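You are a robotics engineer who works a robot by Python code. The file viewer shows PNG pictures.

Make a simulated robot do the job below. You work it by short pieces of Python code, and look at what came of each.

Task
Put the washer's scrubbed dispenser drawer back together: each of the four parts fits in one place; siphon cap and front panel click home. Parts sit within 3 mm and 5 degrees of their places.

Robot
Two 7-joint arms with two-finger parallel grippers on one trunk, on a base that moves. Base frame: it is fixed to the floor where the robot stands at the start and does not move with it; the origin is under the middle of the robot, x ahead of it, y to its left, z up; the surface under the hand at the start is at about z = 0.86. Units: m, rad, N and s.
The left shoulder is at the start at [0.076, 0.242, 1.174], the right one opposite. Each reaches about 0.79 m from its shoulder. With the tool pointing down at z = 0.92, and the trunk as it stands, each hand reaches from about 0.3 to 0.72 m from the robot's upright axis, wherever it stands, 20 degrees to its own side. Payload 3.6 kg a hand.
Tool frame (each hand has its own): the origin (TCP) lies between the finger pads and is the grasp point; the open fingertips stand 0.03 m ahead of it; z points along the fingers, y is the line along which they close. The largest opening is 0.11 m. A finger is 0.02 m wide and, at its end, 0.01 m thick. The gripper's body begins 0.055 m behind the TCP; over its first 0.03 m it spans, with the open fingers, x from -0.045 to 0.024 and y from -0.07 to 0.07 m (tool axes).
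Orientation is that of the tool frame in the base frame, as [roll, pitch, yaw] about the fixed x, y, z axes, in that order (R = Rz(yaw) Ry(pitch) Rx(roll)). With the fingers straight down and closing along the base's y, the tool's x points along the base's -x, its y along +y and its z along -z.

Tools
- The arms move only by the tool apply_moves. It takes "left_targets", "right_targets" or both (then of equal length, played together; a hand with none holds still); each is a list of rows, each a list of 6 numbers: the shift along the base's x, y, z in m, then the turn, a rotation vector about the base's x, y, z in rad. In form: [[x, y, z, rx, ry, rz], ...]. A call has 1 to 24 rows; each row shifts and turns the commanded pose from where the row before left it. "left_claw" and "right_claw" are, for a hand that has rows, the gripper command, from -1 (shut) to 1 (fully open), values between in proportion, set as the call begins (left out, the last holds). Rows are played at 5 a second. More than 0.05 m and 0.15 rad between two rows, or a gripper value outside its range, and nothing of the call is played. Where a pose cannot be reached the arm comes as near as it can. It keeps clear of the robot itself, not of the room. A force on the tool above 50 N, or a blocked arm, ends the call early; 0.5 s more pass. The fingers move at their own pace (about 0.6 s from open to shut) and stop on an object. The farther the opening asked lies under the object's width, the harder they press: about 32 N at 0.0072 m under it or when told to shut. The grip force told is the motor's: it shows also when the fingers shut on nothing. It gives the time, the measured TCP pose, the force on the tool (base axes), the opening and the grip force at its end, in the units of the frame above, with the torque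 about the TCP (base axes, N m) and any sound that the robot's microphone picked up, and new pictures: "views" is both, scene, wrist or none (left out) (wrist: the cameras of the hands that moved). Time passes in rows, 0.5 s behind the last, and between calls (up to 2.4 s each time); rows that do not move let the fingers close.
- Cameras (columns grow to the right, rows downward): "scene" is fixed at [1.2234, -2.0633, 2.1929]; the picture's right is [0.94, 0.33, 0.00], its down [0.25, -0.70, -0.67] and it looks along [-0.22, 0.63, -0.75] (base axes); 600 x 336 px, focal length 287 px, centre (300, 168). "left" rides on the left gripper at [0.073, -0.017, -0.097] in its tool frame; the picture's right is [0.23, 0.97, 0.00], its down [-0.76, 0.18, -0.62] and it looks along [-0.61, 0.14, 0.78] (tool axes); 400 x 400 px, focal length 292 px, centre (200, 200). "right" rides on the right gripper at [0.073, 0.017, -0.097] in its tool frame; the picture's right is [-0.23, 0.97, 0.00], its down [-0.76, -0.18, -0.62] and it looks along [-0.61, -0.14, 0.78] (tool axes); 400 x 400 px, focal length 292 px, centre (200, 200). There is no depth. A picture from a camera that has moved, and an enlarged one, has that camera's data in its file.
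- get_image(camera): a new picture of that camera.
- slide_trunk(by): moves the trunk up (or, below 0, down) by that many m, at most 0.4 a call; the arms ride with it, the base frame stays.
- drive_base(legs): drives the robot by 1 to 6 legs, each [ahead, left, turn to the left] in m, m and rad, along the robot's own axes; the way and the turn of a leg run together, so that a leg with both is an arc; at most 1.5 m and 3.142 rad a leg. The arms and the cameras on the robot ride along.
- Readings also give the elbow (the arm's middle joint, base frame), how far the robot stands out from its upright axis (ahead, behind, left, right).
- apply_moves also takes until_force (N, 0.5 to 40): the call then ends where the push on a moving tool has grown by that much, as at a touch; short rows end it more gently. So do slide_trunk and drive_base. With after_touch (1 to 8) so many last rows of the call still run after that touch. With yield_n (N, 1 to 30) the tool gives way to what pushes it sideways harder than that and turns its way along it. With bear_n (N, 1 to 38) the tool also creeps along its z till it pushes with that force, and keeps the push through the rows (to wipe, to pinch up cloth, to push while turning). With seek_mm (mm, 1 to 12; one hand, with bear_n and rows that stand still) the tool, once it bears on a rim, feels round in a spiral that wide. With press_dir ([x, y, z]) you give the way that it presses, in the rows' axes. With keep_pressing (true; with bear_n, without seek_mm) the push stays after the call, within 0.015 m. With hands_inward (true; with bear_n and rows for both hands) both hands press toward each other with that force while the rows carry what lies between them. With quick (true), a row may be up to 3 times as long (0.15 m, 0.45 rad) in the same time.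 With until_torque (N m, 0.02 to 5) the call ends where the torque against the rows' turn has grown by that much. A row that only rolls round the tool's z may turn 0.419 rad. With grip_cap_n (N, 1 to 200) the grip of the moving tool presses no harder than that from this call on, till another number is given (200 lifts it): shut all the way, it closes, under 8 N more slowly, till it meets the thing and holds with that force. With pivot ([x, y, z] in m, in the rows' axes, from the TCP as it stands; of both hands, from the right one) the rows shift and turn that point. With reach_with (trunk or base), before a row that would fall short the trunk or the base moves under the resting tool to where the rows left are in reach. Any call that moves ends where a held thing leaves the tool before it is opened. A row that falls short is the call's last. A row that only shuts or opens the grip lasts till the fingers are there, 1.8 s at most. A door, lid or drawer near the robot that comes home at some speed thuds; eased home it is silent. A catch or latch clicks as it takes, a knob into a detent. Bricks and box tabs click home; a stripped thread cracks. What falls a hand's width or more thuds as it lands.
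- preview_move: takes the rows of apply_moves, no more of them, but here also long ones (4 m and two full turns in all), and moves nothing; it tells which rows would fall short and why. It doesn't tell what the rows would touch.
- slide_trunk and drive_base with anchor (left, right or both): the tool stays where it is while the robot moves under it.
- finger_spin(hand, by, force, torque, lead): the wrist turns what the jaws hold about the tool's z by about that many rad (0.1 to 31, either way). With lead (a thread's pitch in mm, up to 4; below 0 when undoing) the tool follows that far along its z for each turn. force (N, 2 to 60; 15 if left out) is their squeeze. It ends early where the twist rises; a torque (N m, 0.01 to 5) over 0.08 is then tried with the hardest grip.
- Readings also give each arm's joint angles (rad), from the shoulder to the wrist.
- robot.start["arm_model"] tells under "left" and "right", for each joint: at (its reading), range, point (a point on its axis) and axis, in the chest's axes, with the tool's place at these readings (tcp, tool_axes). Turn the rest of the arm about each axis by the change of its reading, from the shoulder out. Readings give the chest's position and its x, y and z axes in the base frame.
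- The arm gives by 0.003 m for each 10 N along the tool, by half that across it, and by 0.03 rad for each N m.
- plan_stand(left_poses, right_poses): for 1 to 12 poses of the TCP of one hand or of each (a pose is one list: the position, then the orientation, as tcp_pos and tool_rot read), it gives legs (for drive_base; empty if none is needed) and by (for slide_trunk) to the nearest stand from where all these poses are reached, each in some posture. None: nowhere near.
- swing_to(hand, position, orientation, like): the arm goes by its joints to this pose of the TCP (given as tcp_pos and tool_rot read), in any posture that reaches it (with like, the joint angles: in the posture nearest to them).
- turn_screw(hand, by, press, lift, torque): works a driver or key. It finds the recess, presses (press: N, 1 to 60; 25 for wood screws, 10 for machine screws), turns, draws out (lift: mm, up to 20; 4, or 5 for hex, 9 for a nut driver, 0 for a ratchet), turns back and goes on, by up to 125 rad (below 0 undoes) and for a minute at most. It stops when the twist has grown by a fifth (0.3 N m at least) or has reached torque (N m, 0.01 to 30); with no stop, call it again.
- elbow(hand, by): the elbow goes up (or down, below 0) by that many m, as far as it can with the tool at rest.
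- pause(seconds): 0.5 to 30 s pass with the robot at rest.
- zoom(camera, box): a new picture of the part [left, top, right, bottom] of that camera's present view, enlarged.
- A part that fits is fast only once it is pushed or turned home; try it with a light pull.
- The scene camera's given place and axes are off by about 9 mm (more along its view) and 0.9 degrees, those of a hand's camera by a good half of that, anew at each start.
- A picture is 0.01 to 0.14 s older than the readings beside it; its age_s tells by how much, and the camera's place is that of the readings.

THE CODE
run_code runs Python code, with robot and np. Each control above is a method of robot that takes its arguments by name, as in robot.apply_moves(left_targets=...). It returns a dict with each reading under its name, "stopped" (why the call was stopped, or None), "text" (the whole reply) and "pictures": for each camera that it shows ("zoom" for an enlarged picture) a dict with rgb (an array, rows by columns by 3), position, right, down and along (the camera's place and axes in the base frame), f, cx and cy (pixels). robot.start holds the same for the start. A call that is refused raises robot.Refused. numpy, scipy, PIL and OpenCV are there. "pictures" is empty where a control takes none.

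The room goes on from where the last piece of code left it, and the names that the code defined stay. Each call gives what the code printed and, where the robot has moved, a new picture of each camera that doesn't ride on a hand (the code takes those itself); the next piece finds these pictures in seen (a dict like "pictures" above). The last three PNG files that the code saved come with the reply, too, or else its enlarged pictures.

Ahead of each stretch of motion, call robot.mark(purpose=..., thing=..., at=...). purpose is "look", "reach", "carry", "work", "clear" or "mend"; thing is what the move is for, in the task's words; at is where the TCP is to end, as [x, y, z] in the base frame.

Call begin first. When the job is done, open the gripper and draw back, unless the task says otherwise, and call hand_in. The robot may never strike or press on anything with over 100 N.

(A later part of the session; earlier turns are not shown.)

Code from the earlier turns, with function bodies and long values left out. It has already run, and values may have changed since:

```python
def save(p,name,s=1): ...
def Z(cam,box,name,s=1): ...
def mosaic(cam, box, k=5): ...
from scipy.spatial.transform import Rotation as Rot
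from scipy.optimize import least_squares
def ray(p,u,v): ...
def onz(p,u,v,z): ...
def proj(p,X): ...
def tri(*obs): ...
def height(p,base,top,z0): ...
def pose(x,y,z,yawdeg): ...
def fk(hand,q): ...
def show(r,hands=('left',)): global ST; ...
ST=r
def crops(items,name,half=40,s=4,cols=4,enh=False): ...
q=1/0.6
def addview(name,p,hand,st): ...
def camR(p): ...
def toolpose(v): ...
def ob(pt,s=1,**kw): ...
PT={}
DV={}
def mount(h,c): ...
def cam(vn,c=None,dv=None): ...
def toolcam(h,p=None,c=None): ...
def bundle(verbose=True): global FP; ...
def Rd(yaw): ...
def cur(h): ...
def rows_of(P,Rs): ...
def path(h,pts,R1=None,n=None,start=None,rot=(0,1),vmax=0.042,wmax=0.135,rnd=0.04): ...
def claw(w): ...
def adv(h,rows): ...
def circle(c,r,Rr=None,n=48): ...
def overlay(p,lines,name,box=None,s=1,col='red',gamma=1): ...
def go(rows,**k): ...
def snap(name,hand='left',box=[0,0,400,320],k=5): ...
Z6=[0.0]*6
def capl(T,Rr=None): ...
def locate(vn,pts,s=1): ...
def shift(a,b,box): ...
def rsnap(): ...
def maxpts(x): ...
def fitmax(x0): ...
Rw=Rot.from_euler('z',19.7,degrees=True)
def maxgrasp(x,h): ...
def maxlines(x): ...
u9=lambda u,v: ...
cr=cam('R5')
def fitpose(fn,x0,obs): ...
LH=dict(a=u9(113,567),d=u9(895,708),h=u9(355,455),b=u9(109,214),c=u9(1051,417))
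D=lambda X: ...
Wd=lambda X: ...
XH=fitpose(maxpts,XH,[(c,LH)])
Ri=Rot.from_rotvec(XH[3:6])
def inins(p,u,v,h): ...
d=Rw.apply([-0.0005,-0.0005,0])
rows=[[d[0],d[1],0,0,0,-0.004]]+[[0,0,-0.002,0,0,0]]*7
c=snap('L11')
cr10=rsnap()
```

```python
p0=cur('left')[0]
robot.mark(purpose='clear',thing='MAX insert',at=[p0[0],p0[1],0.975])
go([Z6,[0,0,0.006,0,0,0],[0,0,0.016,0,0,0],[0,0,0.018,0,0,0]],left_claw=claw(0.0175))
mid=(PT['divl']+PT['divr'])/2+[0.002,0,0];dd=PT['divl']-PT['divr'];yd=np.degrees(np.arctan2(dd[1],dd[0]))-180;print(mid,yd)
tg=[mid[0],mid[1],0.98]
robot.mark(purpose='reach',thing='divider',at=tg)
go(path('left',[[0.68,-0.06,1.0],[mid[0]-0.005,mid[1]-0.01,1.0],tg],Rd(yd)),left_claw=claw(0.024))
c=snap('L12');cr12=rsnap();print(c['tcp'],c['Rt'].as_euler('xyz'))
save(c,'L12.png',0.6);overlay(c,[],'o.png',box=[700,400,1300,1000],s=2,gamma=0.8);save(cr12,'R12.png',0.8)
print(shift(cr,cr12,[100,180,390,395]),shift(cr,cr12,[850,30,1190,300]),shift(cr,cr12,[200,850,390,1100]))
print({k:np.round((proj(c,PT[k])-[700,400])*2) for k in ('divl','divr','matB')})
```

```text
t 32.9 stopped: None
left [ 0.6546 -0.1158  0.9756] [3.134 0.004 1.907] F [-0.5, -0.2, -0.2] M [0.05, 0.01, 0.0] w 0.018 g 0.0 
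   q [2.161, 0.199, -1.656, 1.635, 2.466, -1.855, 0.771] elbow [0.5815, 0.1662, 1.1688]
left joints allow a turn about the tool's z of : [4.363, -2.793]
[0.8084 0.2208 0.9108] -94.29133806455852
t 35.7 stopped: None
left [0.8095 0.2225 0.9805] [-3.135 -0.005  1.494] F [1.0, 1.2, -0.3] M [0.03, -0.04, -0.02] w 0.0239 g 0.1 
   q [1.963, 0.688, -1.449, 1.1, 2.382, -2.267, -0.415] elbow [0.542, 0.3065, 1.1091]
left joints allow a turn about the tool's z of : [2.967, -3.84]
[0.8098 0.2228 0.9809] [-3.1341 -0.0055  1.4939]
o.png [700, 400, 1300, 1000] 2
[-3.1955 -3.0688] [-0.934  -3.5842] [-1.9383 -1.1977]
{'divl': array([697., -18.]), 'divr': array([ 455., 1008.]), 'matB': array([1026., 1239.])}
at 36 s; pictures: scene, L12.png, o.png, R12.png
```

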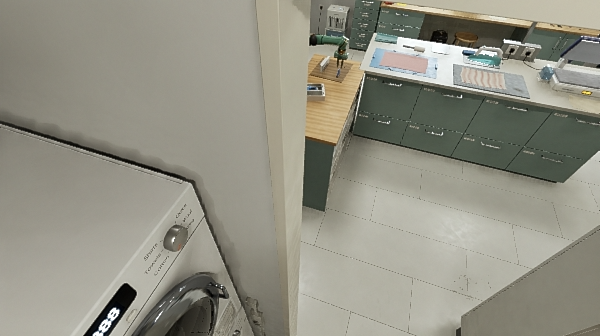

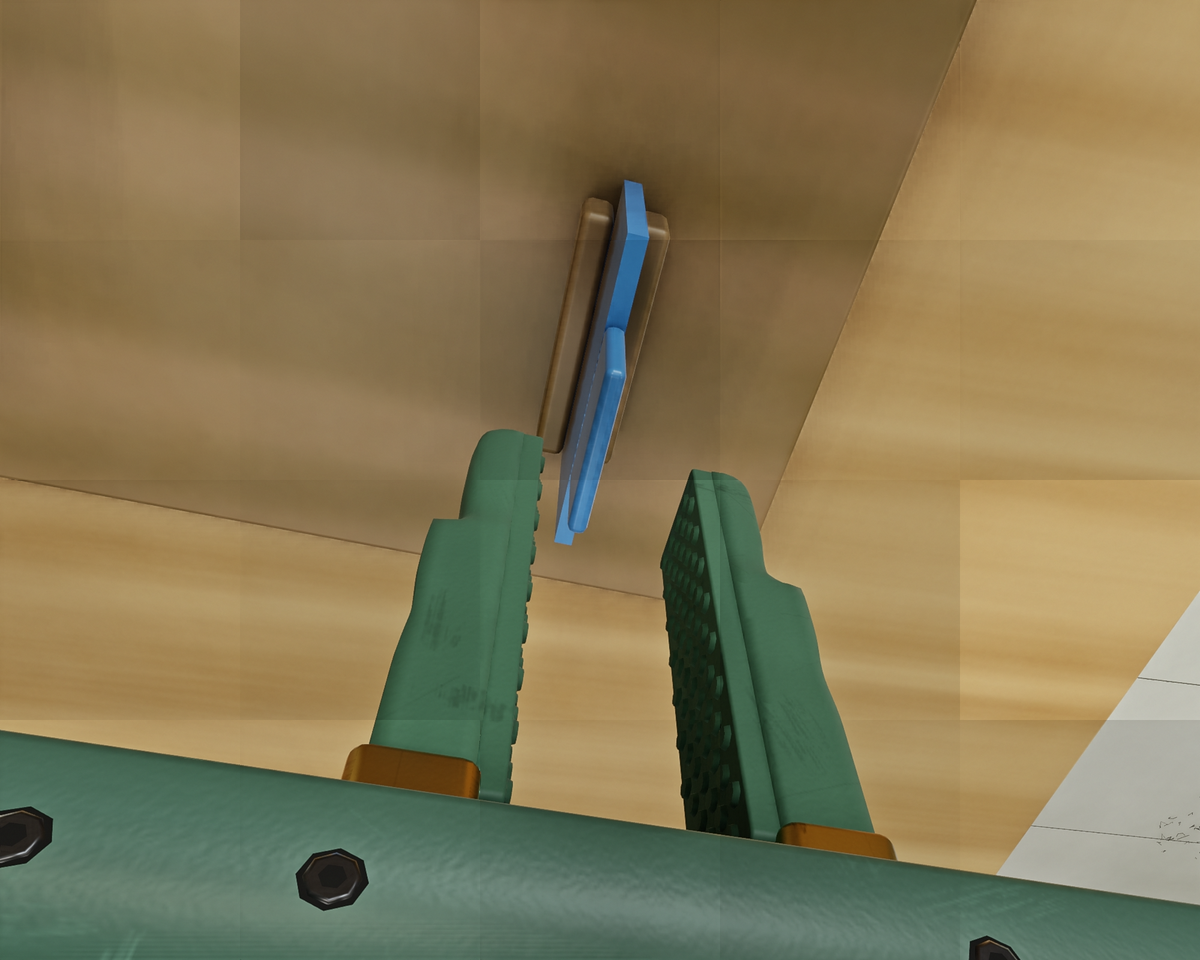

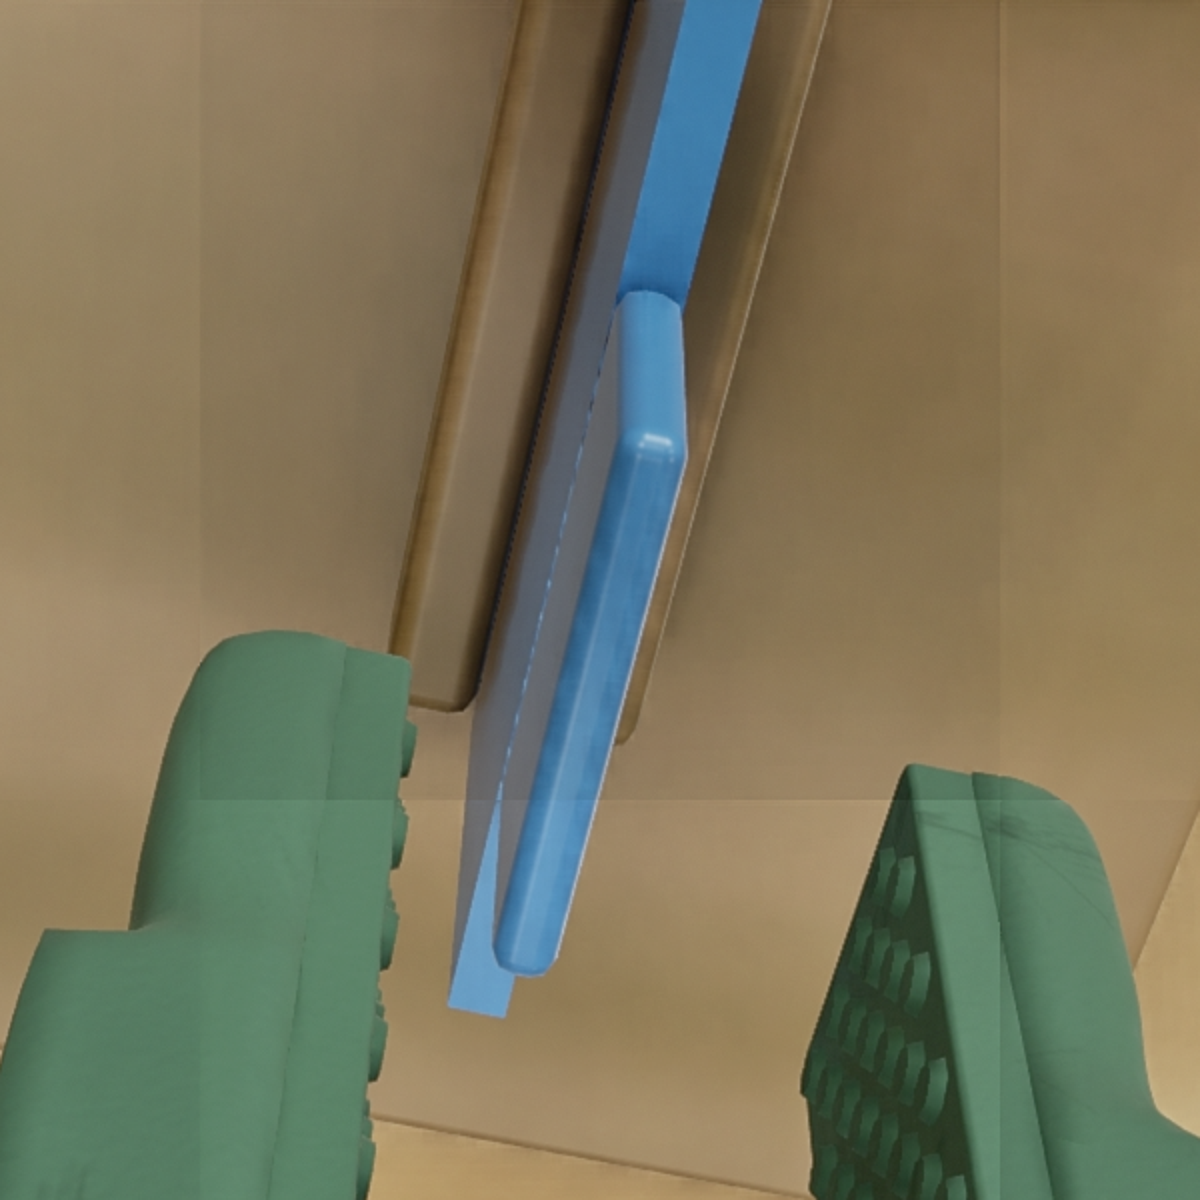

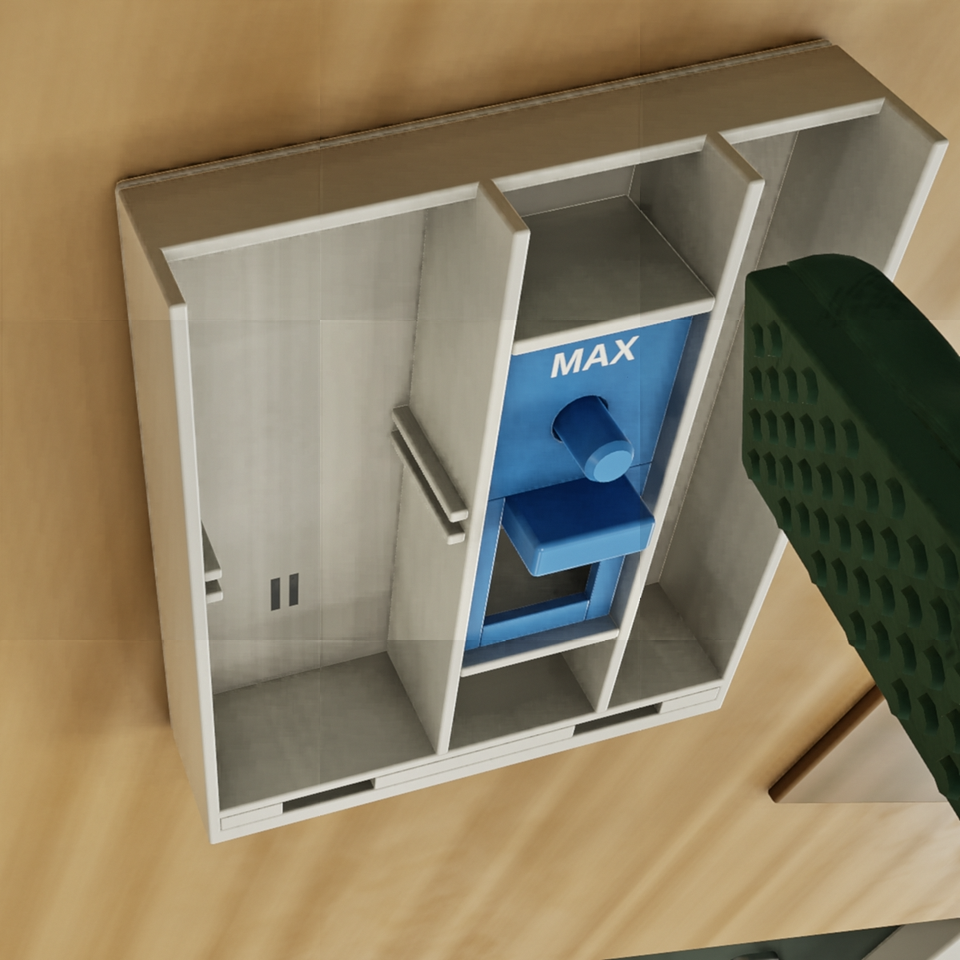

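```python
ob('divl',q,L12=(628,233));ob('divr',L12=(924,904));bundle(False);c=cam('L12');print(DV['L12']*1000)
def divpts(x):
    W,T,H,Wb=x[6:10];P={}
    for a,sy in (('l',1),('r',-1)):
        for b,sx in (('n',-1),('f',1)):
            P['t'+a+b]=(sx*T/2,sy*W/2,0);P['b'+a+b]=(sx*T/2,sy*Wb/2,-H)
    Rm=Rot.from_rotvec(x[3:6]);return {k:x[:3]+Rm.apply(v) for k,v in P.items()}
Q=lambda u,v:(u*q,v*q)
DO={'L12':dict(tln=Q(628,233),tlf=Q(649,237),bln=Q(624,179),blf=Q(642,183),trn=(924,904),trf=(952.5,909.5)),
    'L2':dict(trn=(1025.5,1145.3),tln=(1272,1202),trf=(1021.7,1156.7),tlf=(1266.5,1212.3),brn=Q(614,626),bln=Q(751,660)),
    'L0':dict(trn=(135,683.7),tln=(317.7,721.5),brn=(157,605),bln=(327,642))}
def fitall(fn,x0,O):
    cs={n:cam(n) for n in O}
    def res(x):
        P=fn(x);return np.concatenate([proj(cs[n],P[k])-uv for n in O for k,uv in O[n].items()])
    s=least_squares(res,x0,x_scale=0.001,loss='soft_l1',f_scale=2);print(s.x,'euler',Rot.from_rotvec(s.x[3:6]).as_euler('xyz',degrees=True),'\nres',np.round(s.fun,1));return s.x
XD=fitall(divpts,np.array([.808,.221,.911,0,0,-.075,.0705,.004,.046,.07]),DO)
def divlines(x):
    P=divpts(x);return [np.array([P[k] for k in l]) for l in (['tln','tlf','trf','trn','tln','bln','blf','tlf'],['bln','brn','trn'])]
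overlay(c,divlines(XD),'o.png',s=1.5);overlay(cam('L2'),divlines(XD),'o2.png',s=3)
crops([(c,*Q(633,183)),(cam('L2'),*Q(614,626)),(cam('L2'),*Q(751,660))],'o3.png',half=40,s=5,cols=3)
print(c['tcp'])
```

```text
cost 53.94745457671942 CAL {'left': array([ 4.5516, -1.4774, -1.5861,  4.0127, -3.6833,  2.441 ]), 'right': array([-6.4355,  2.6018, 11.6075,  2.8101,  1.3657, -3.6753])} 
sd [0.2755 0.28   0.9197 1.515  1.3559 1.0669 0.25   0.3035 0.9092 1.4522 1.7581 1.2691 0.1045 0.8919] FP [0.0096 0.0295]
[ 0.1082 -0.1317  0.0208 -0.0242 -0.0307 -0.0142]
[ 0.8082  0.2208  0.9111  0.0012  0.0001 -0.0773  0.0707  0.004   0.042   0.0705] euler [ 0.0712  0.0071 -4.4283] 
res [-0.2 -0.8  0.1  1.1  0.5 -0.2 -0.2  0.5  0.1 -0.1 -0.2 -0.2  0.1  0.6  0.3  0.2 -0.8 -0.4 -0.2 -0.3  0.9  0.1  0.1 -1.6 -0.1  0.   0.5  0.1 -1.1
  0.4  1.4  0.8]
o.png [874, 248, 1131, 959] 1.5
o2.png [970, 993, 1322, 1261] 3
[0.8099 0.2227 0.981 ]
at 36 s; pictures: o.png, o2.png, o3.png
```

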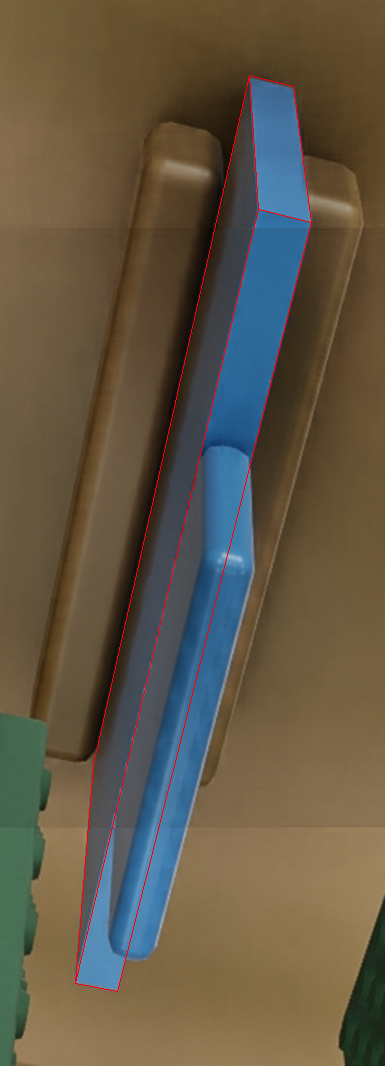

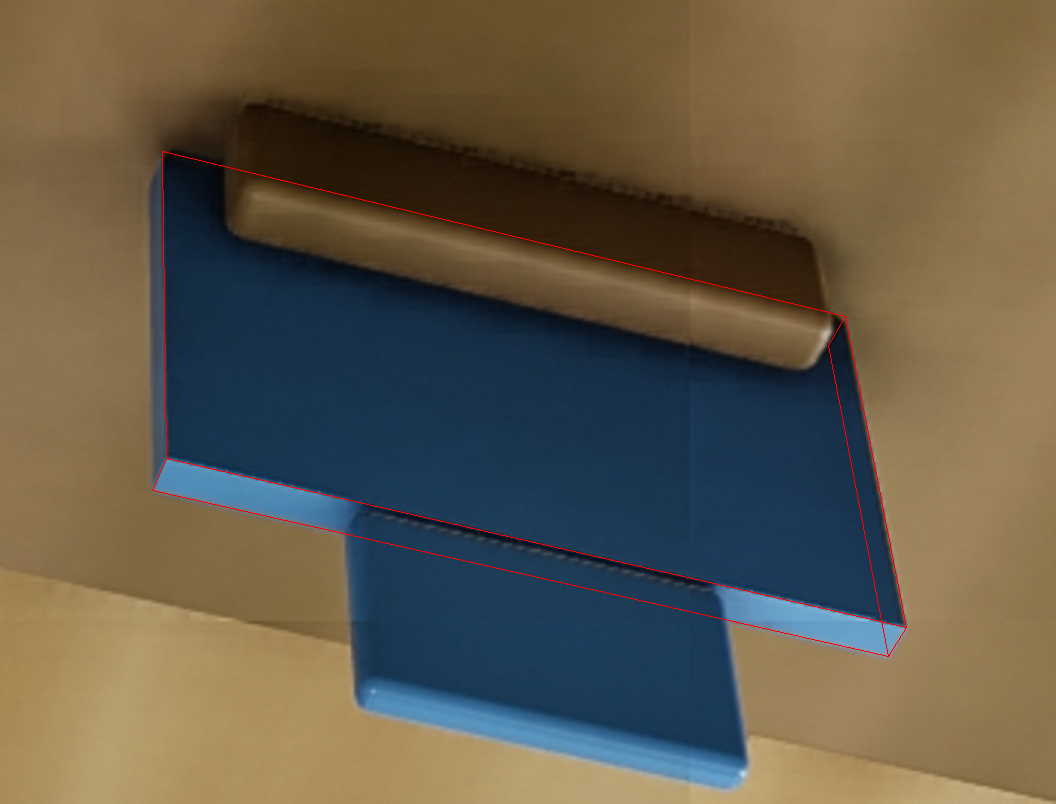

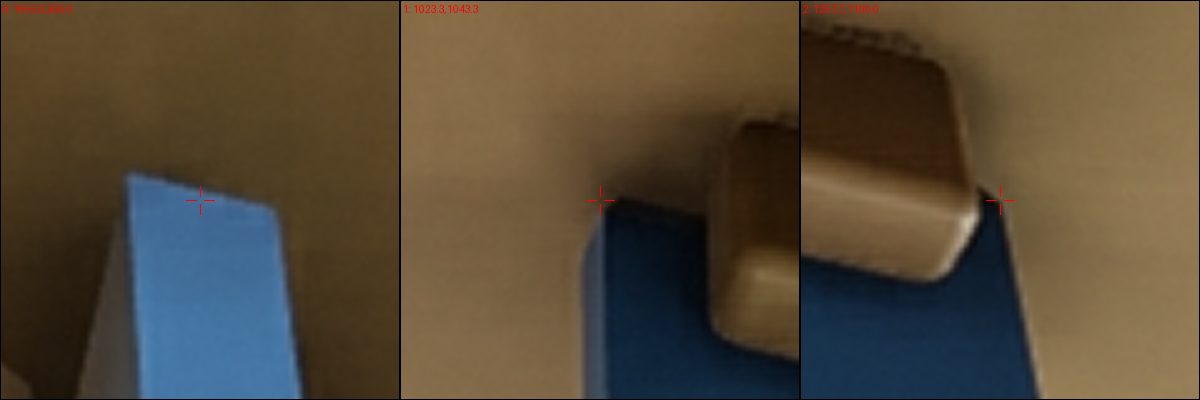

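```python
pg=np.array([XD[0],XD[1],0.9415])
robot.mark(purpose='reach',thing='divider',at=list(pg))
st=(c['tcp']-[0.0006,0.0007,0],Rd(-94.35))
go(path('left',[pg],Rd(-94.43),n=3,start=st))
go([Z6],left_claw=-1)
c=snap('L13');print(c['tcp'],c['Rt'].as_euler('xyz'))
overlay(c,divlines(XD),'o.png',s=1.2,gamma=0.8)
print([D(PT[k]) for k in ('ra','rb','rc','rd')])
```

```text
t 36.6 stopped: None
left [0.8094 0.2199 0.9413] [-3.133 -0.006  1.494] F [-0.2, 0.2, 0.0] M [0.0, 0.01, 0.0] w 0.0239 g 0.1 
   q [1.874, 0.709, -1.426, 1.154, 2.283, -2.171, -0.449] elbow [0.5402, 0.3136, 1.0875]
left joints allow a turn about the tool's z of : [2.967, -3.84]
t 37.2 stopped: None
left [0.8091 0.2195 0.9418] [-3.133 -0.006  1.492] F [0.0, 0.2, -0.1] M [0.02, 0.02, -0.02] w 0.0029 g 32.3 
   q [1.876, 0.71, -1.428, 1.155, 2.285, -2.173, -0.447] elbow [0.5395, 0.3146, 1.0862]
left_mean force : [-0.55, 0.21, 0.07]
right_mean force : [0.01, 0.1, -0.42]
left joints allow a turn about the tool's z of : [2.967, -3.84]
[0.8088 0.2197 0.9414] [-3.1327 -0.0062  1.493 ]
o.png [871, 305, 1167, 1130] 1.2
[array([ 22.3, -96.6, 906.1]), array([ 28.2, -96.5, 905.3]), array([ 21.9, -34.4, 906.7]), array([ 27.3, -34.4, 906.6])]
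at 37 s; pictures: scene, o.png
```

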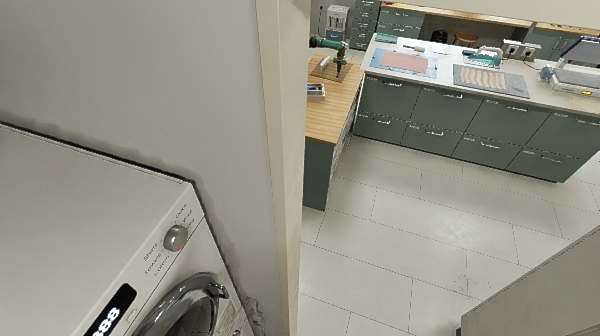

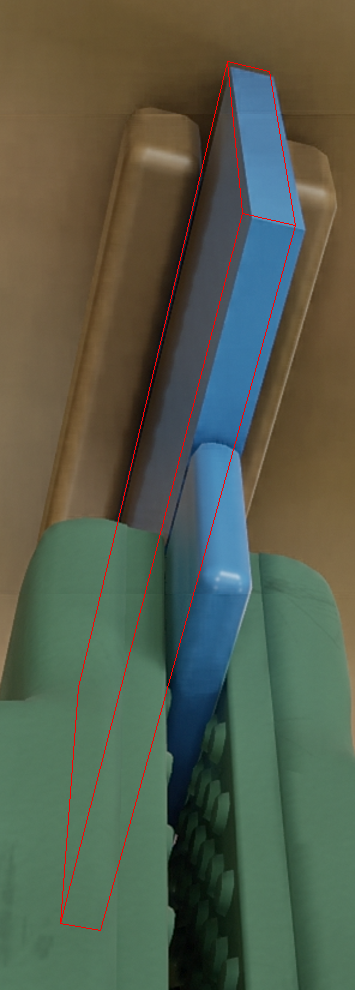

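```python
Rin=c['Rt'].inv()*Rot.from_rotvec(XD[3:6]);tin=c['Rt'].inv().apply(XD[:3]-c['tcp']);print(tin,Rin.as_euler('xyz',degrees=True))
tg=Wd([24.9,-66.3,990.5]);p0=c['tcp']
robot.mark(purpose='carry',thing='divider',at=list(tg))
rows=path('left',[[p0[0],p0[1],1.025],[tg[0],tg[1],1.025],tg],Rd(-70.3),start=(p0,Rd(-94.43)),rot=(0.15,0.85),rnd=0.035)
pv=robot.preview_move(left_targets=rows)['text'];print(pv)
if 'every row' in pv:
    go(rows)
    c=snap('L14');cr14=rsnap();addview('R14',cr14,'right',ST);print(c['tcp'],c['Rt'].as_euler('xyz'))
    save(c,'L14.png',0.6);overlay(c,[],'o.png',box=[750,220,1350,820],s=2,gamma=0.8);save(cr14,'R14.png',1)
    print(shift(cr,cr14,[100,180,390,395]),shift(cr,cr14,[850,30,1190,300]))
```

```text
[ 0.0008 -0.0004  0.0303] [179.7135   0.5008  89.9693]
every row is in reach
t 40.6 stopped: None
left [ 0.6722 -0.1798  0.9888] [-3.134 -0.005  1.914] F [-0.3, -0.7, 0.1] M [0.01, 0.0, 0.0] w 0.0031 g 32.3 
   q [2.19, -0.03, -1.679, 1.326, 2.552, -1.883, 0.705] elbow [0.5791, 0.094, 1.1766]
left joints allow a turn about the tool's z of : [4.363, -2.618]
[ 0.6725 -0.1794  0.989 ] [-3.1336 -0.0044  1.9136]
o.png [750, 220, 1350, 820] 2
[-2.5889 -3.2178] [-0.6323 -3.249 ]
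at 41 s; pictures: scene, L14.png, o.png, R14.png
```

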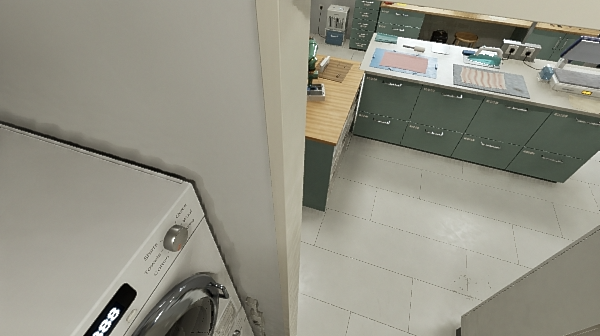

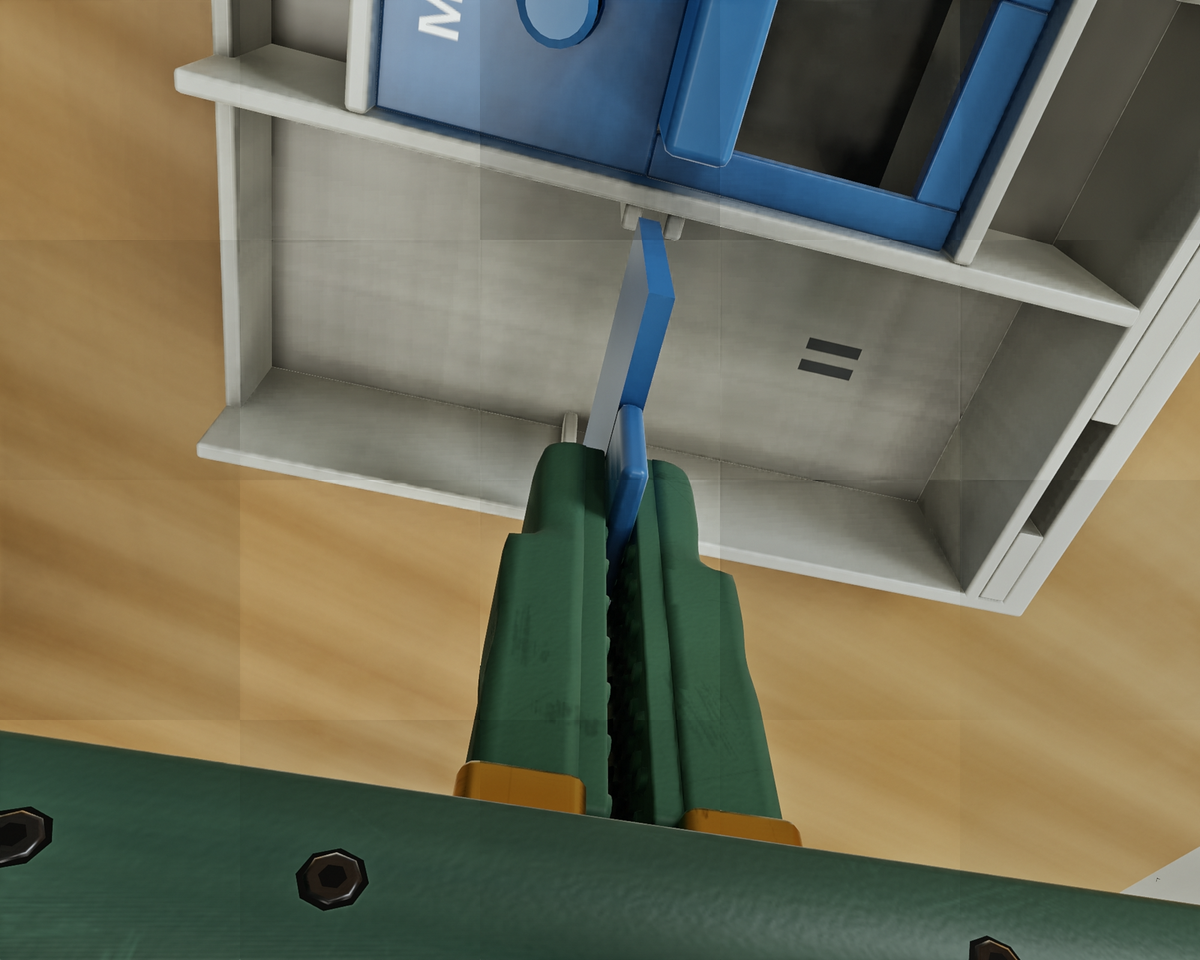

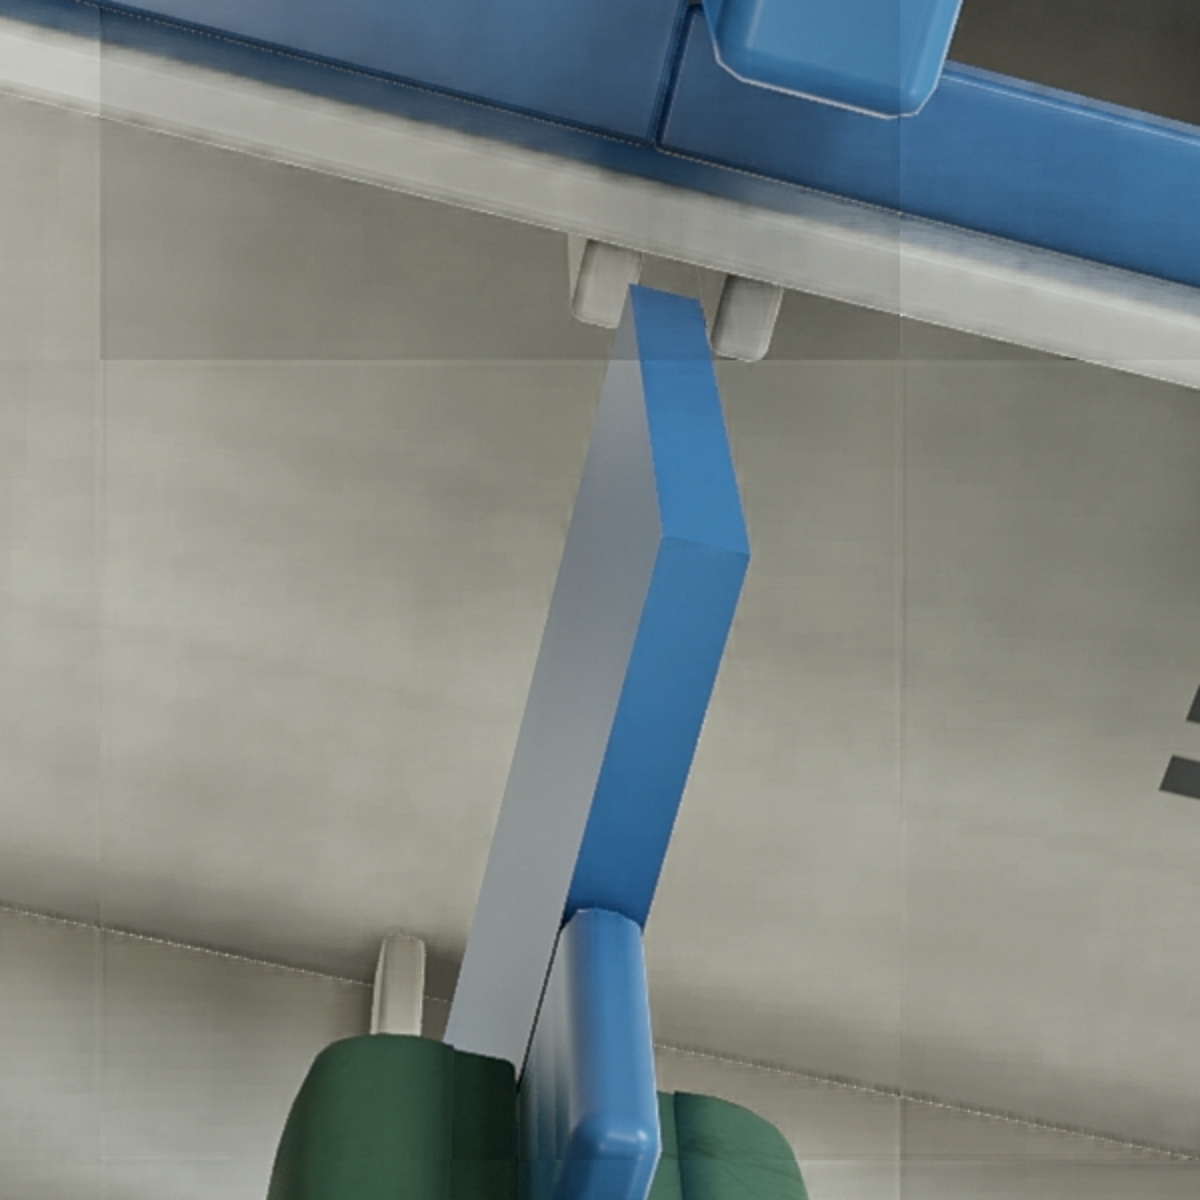

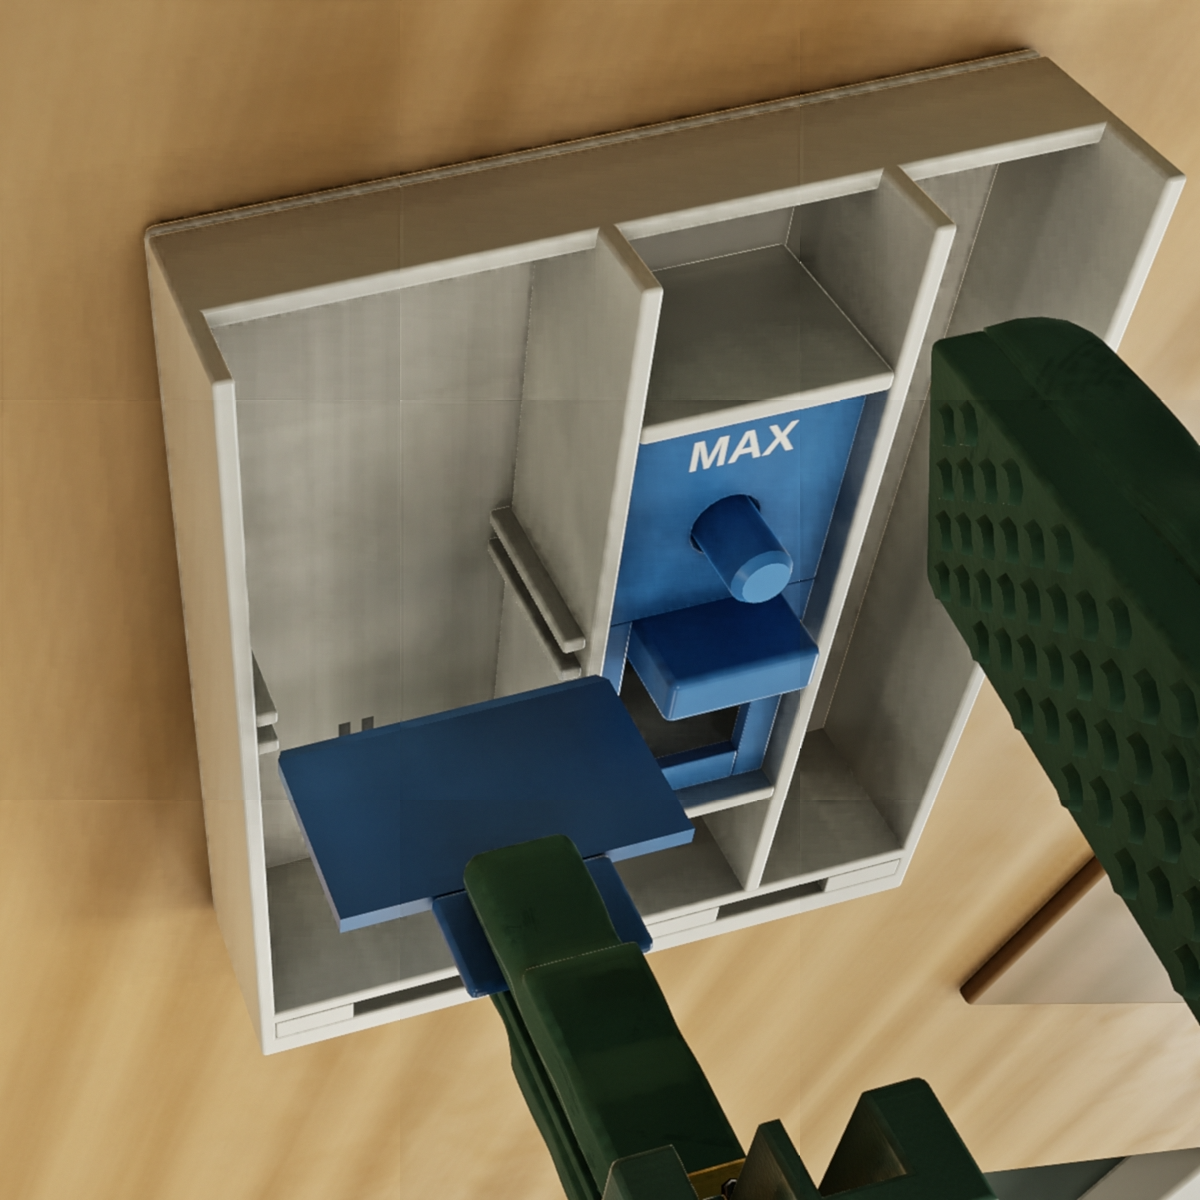

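```python
u14=lambda u,v:(750+u/2,220+v/2)
pts={k:Q(*v) for k,v in dict(fr=(1021,615),fri=(1003,602),frn=(980,597),s1d=(1041,536),s1c=(1118,425),m1=(798,370),m2=(862,349),nr=(196,456),c1d=(368,113),c2d=(969,265)).items()};pts.update(rc=u14(615,329),rd=u14(711,354))
c=locate('L14',pts)
c14=locate('R14',dict(fr=(264.5,1055),fri=(276.5,1038),frn=(275.5,1024),s1d=(353.5,1017),nr=(213,382),nl=(1186,176),c1d=(641,444),c1c=(890,387),ra=(277,721),rb=(278,739),rc=(563,652),rd=(560,670),m1=(338,724),fl=(900,885),s2c=(827,892)))
XH=fitpose(divpts,np.r_[.672,-.178,.959,0,0,.344,XD[6:]],[(c,dict(tln=u14(663,533),tlf=u14(749,554),bln=u14(629,283),blf=u14(699,300))),(c14,dict(trn=(340,920),trf=(341,933),tln=(695,828),tlf=(691,842),bln=(610,680),brn=(279,760)))])
for k,v in divpts(XH).items(): print(k,D(v))
print('in tool',(c['Rt'].inv()*Rot.from_rotvec(XH[3:6])).as_euler('xyz',degrees=True),c['Rt'].inv().apply(XH[:3]-c['tcp']))
print('rib foot',D(onz(c,*u14(425,938),0.863)),D(onz(c,*u14(384,935),0.863)),'ribs',[D(onz(c,*u14(*uv),0.9062)) for uv in ((640,258),(586,243),(728,277),(782,290))])
print('wall',D(onz(c,*u14(900,316),0.908)),D(onz(c,*u14(200,948),0.863)),D(onz(c,*u14(1000,1118),0.863)))
```

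```text
L14 dv [-0.0853  1.8283  0.1634  0.6142 -0.4204 -0.0023] res [-1.2  2.   1.4 -0.1 -1.3 -0.7  4.4  3.2 -5.8  0.2 -0.9 -0.8  1.3  0.2 10.3 -0.9 -5.   0.3  3.4 -2.   1.5  1.7 -2.7 -1. ]
R14 dv [ 0.3743  0.9249  0.2107 -0.2825  0.1646  1.3263] res [ 0.1 -0.1  0.4  0.2  0.4 -1.1 -0.1  0.1 -1.2  1.6  0.1 -0.3  0.1 -0.3 -0.  -0.2 -0.   0.6 -0.6 -1.2  1.2  1.5  1.8  1.   0.7  0.4 -0.3 -1.1 -2.5
 -1.4]
[ 0.6723 -0.177   0.9587] euler [-0.2336  0.1291 19.5308] 
res [-0.9  0.3 -0.   0.1  0.7 -0.5  0.6 -0.5  1.1  1.   0.2  0.5  0.1  1.4  0.9  0.5 -2.9 -2.6 -1.9 -1.9]
tln [ 21.1 -28.9 958.6]
bln [ 21.  -29.2 916.6]
tlf [ 25.1 -28.9 958.6]
blf [ 25.  -29.2 916.6]
trn [ 20.9 -99.6 958.9]
brn [ 20.8 -99.7 916.9]
trf [ 24.9 -99.6 958.9]
brf [ 24.8 -99.7 916.9]
in tool [179.4887   0.2973  90.1116] [0.0005 0.0003 0.0305]
rib foot [ 22.  -96.3 863. ] [ 18.6 -96.8 863. ] ribs [array([ 22.2, -30.3, 906.2]), array([ 18.9, -30.2, 906.2]), array([ 27.5, -30.1, 906.2]), array([ 30.8, -30.1, 906.2])]
wall [ 37.7 -29.5 908. ] [   3.8 -101.5  863. ] [  74.5 -101.8  863. ]
at 41 s; pictures: none, as the robot has not moved
```

```python
d=Rw.apply([0.0016,-0.0010,0])
robot.mark(purpose='carry',thing='divider',at=[0.6745,-0.179,0.9385])
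rows=[[d[0],d[1],-0.002,0,0,0.002]]+[[0,0,-0.003,0,0,0]]*4+[[0,0,-0.005,0,0,0]]*6+[[0,0,-0.0025,0,0,0]]*4
r=go(rows,until_force=4)
c=snap('L15');cr15=rsnap();addview('R15',cr15,'right',ST);print(c['tcp'],c['Rt'].as_euler('xyz'))
overlay(c,[],'o.png',box=[750,220,1350,820],s=2,gamma=0.8);save(cr15,'R15.png',1)
print(shift(cr14,cr15,[100,180,390,395]),shift(cr14,cr15,[850,30,1190,300]))
```

```text
t 44.5 stopped: stopped in row 15 (left hand): the force on the tool changed by as much as was asked; the commanded pose now lies on the row's line, as far along as the tool got
left [ 0.6765 -0.1795  0.9373] [-3.136 -0.006  1.912] F [-0.2, -0.6, -0.5] M [0.01, 0.0, 0.01] w 0.0031 g 31.6 
   q [2.089, -0.024, -1.71, 1.361, 2.416, -1.798, 0.688] elbow [0.5874, 0.0935, 1.1458]
left joints allow a turn about the tool's z of : [4.363, -2.793]
stopped in row 15 (left hand) : the force on the tool changed by as much as was asked; the commanded pose now lies on the row's line, as far along as the tool got
[ 0.6761 -0.1791  0.9379] [-3.1343 -0.0056  1.9129]
o.png [750, 220, 1350, 820] 2
[0.3008 6.8968] [-1.9086  5.8211]
at 44 s; pictures: scene, o.png, R15.png
```

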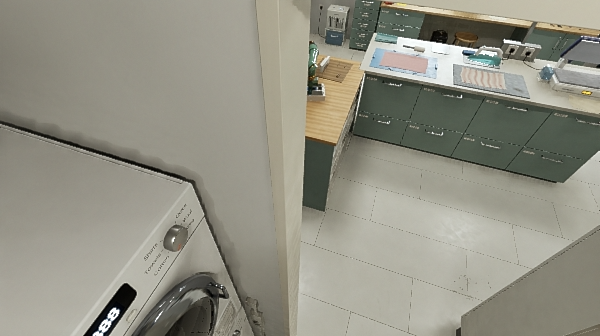

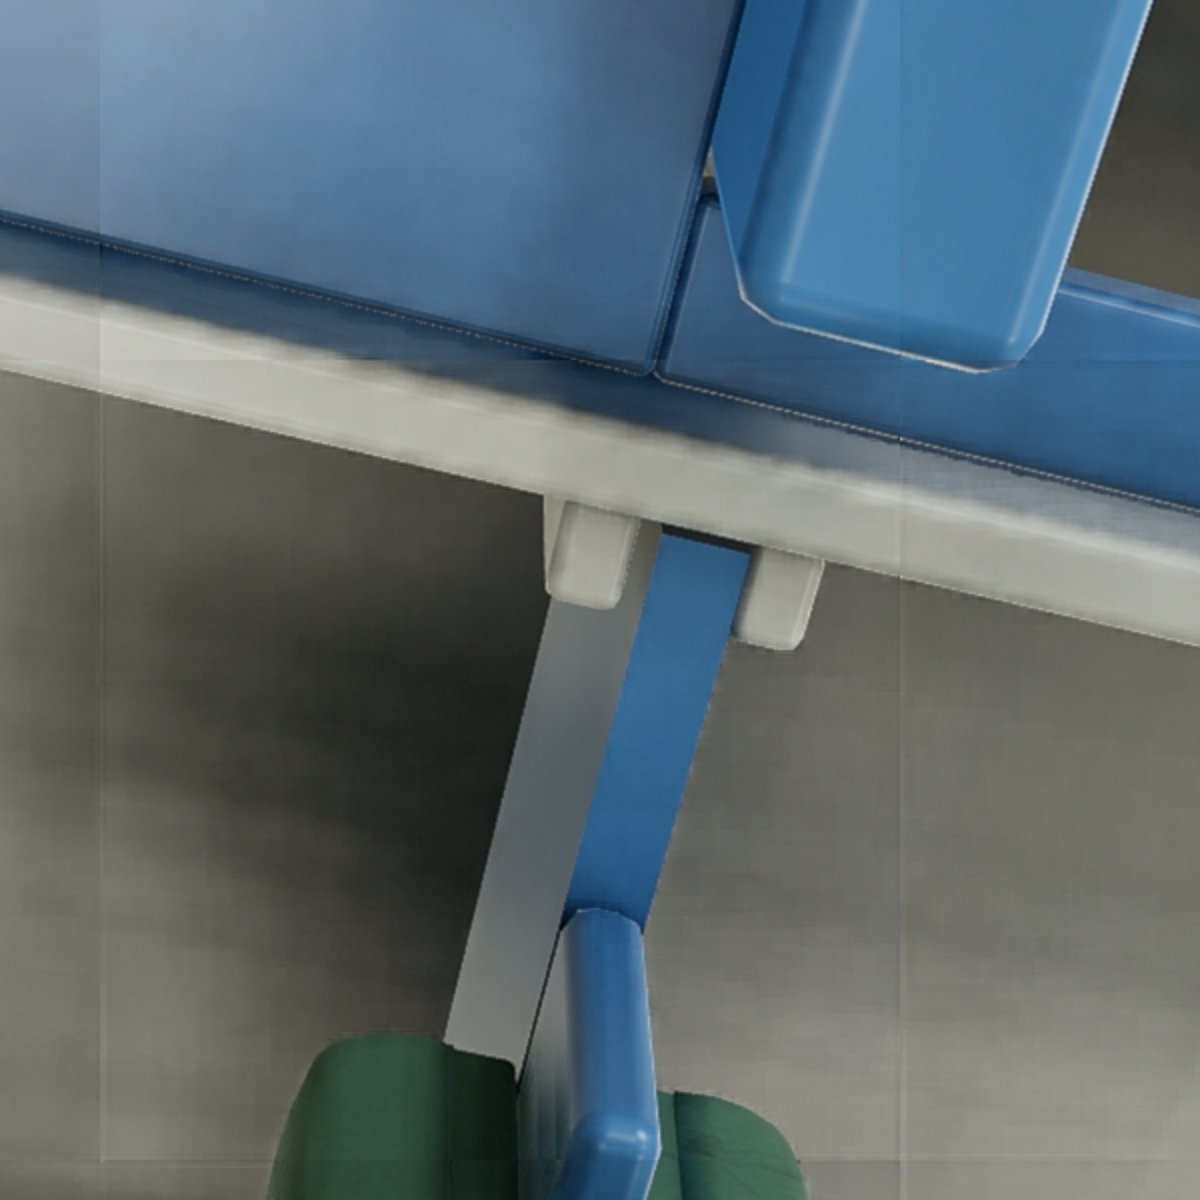

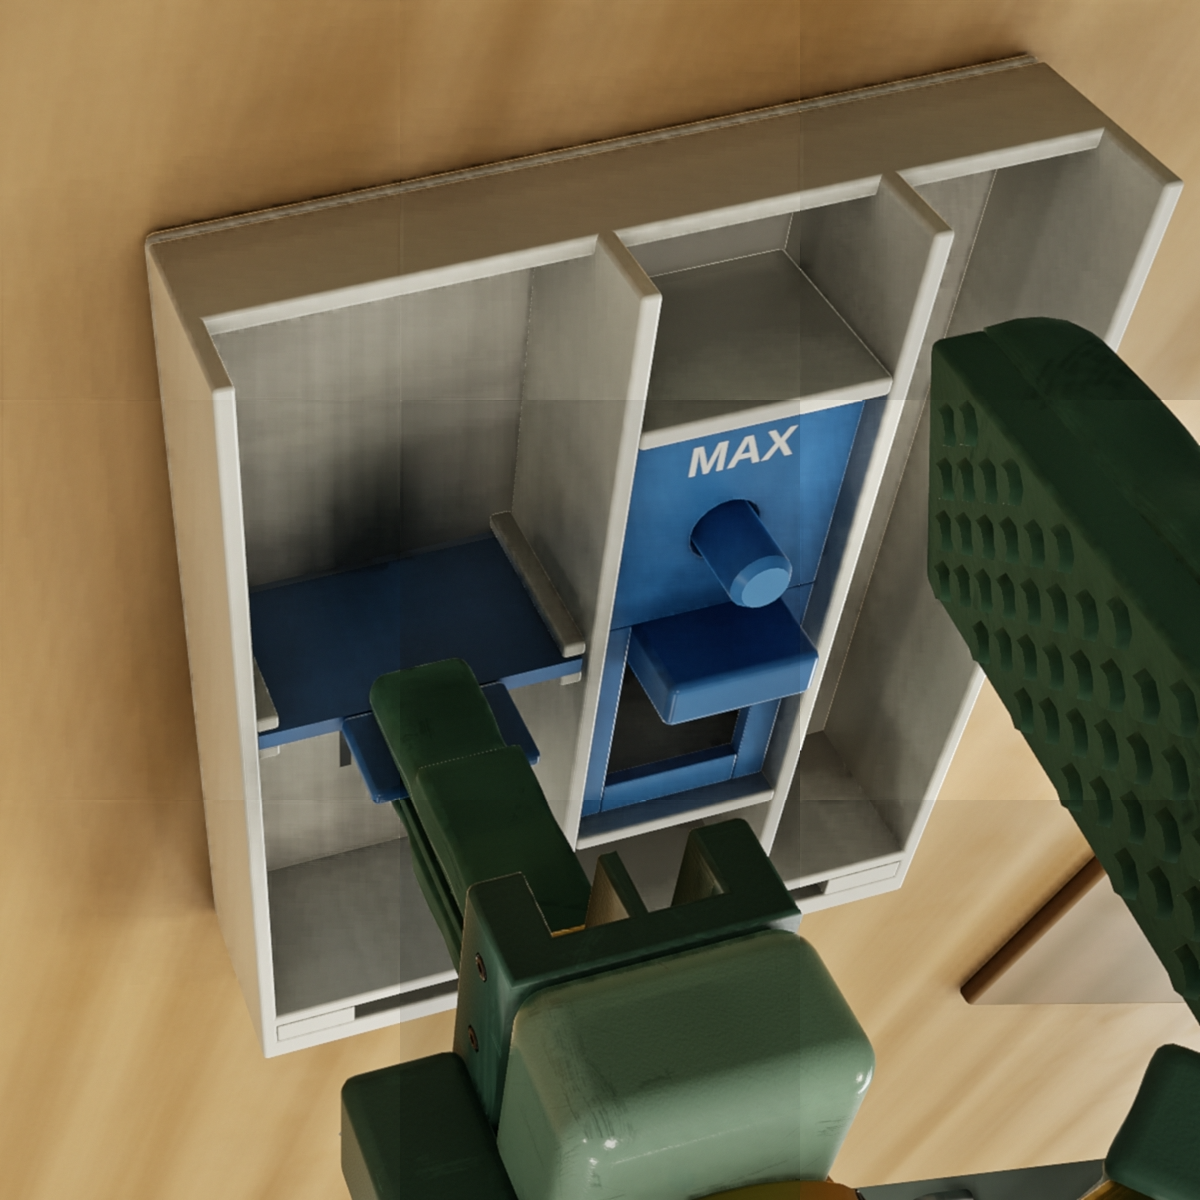

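```python
def boxl(x0,x1,y0,y1,z0,z1):
    C=lambda z:np.array([[x0,y0,z],[x1,y0,z],[x1,y1,z],[x0,y1,z],[x0,y0,z]])
    return [C(z0),C(z1)]+[np.array([[x,y,z0],[x,y,z1]]) for x in (x0,x1) for y in (y0,y1)]
def panpts(x):
    # origin: middle of the bar's top rear edge
    Wb,Tb,yo,yi,Ht,W,T,up=x[6:14];P={}
    for a,s in (('l',1),('r',-1)):
        P['b'+a+'n']=(0,s*Wb/2,0);P['b'+a+'f']=(Tb,s*Wb/2,0)
        P['t'+a+'o']=(0,s*yo,-Ht);P['t'+a+'i']=(0,s*yi,-Ht)
        P['p'+a+'n']=(Tb,s*W/2,up);P['p'+a+'f']=(Tb+T,s*W/2,up)
    Rm=Rot.from_rotvec(x[3:6]);return {k:x[:3]+Rm.apply(v) for k,v in P.items()}
PO={'L0':dict(bln=(833,464.5),blf=(814,499),brn=(414,358),brf=(404,398),tro=(434,310),tri=(524,332),tli=(722,385),tlo=(803,406),prn=(301,393),prf=(296,433),plf=(878,574),pln=(897,536)),
    'L1':dict(bln=(1958,598),blf=Q(1154,388),brn=Q(891,257),brf=Q(874,293),tro=Q(881,243),tri=Q(942,264),tli=Q(1078,312),tlo=Q(1133,331),prn=Q(815,282),prf=Q(798,323),plf=Q(1192,448)),
    'L2':dict(brn=Q(971,354),brf=Q(946,398),tro=Q(953,330),tri=Q(1028,355),prn=Q(870,388),prf=Q(850,435))}
XP=fitall(panpts,np.array([.633,.33,.92,0,0,-.075,.14,.014,.066,.036,.03,.2,.016,.01]),PO)
def panlines(x):
    Wb,Tb,yo,yi,Ht,W,T,up=x[6:14];Rm=Rot.from_rotvec(x[3:6])
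    return [x[:3]+Rm.apply(l) for l in boxl(0,Tb,-Wb/2,Wb/2,-.005,0)+boxl(0,.005,yi,yo,-Ht,-.005)+boxl(0,.005,-yo,-yi,-Ht,-.005)+boxl(Tb,Tb+T,-W/2,W/2,-.054,up)]
overlay(cam('L0'),panlines(XP),'o.png',s=1.7);overlay(cam('L2'),[],'o2.png',box=[1330,480,1850,800],s=2.3)
print(panpts(XP))
```

```text
[ 0.6316  0.3293  0.921  -0.0054 -0.0278 -0.078   0.1399  0.0151  0.0652  0.0351  0.0295  0.1978  0.017   0.0098] euler [-0.2461 -1.6035 -4.4681] 
res [ 0.7 -1.  -0.  -0.6  1.2 -0.6 -1.7 -1.7 -1.2  0.6 -2.2  1.8 -0.4  0.9  0.9  1.3  7.2 -1.2 -0.2  2.4 -0.9  0.5  3.3  1.2  1.  -2.7 -2.   0.5 -0.4
  4.3 -1.4  3.7  1.4  0.7  0.9  0.7 -0.7 -1.4 -0.4 -1.3  0.3 -0.7 -1.4 -2.3  0.4  0.5 -0.6  5.3 -0.2  2.5  0.1 -1.9 -0.4 -2.4  8.1 -1.5 -0.3 -1. ]
o.png [245, 234, 950, 624] 1.7
o2.png [1330, 480, 1850, 800] 2.3
{'bln': array([0.6371, 0.3991, 0.9207]), 'blf': array([0.6521, 0.3979, 0.9211]), 'tlo': array([0.6375, 0.3941, 0.8912]), 'tli': array([0.6352, 0.3641, 0.8914]), 'pln': array([0.6541, 0.4268, 0.9308]), 'plf': array([0.6711, 0.4255, 0.9312]), 'brn': array([0.6262, 0.2596, 0.9213]), 'brf': array([0.6412, 0.2584, 0.9217]), 'tro': array([0.6273, 0.2641, 0.8918]), 'tri': array([0.6297, 0.2941, 0.8917]), 'prn': array([0.6387, 0.2296, 0.9316]), 'prf': array([0.6557, 0.2283, 0.9321])}
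at 44 s; pictures: o.png, o2.png
```

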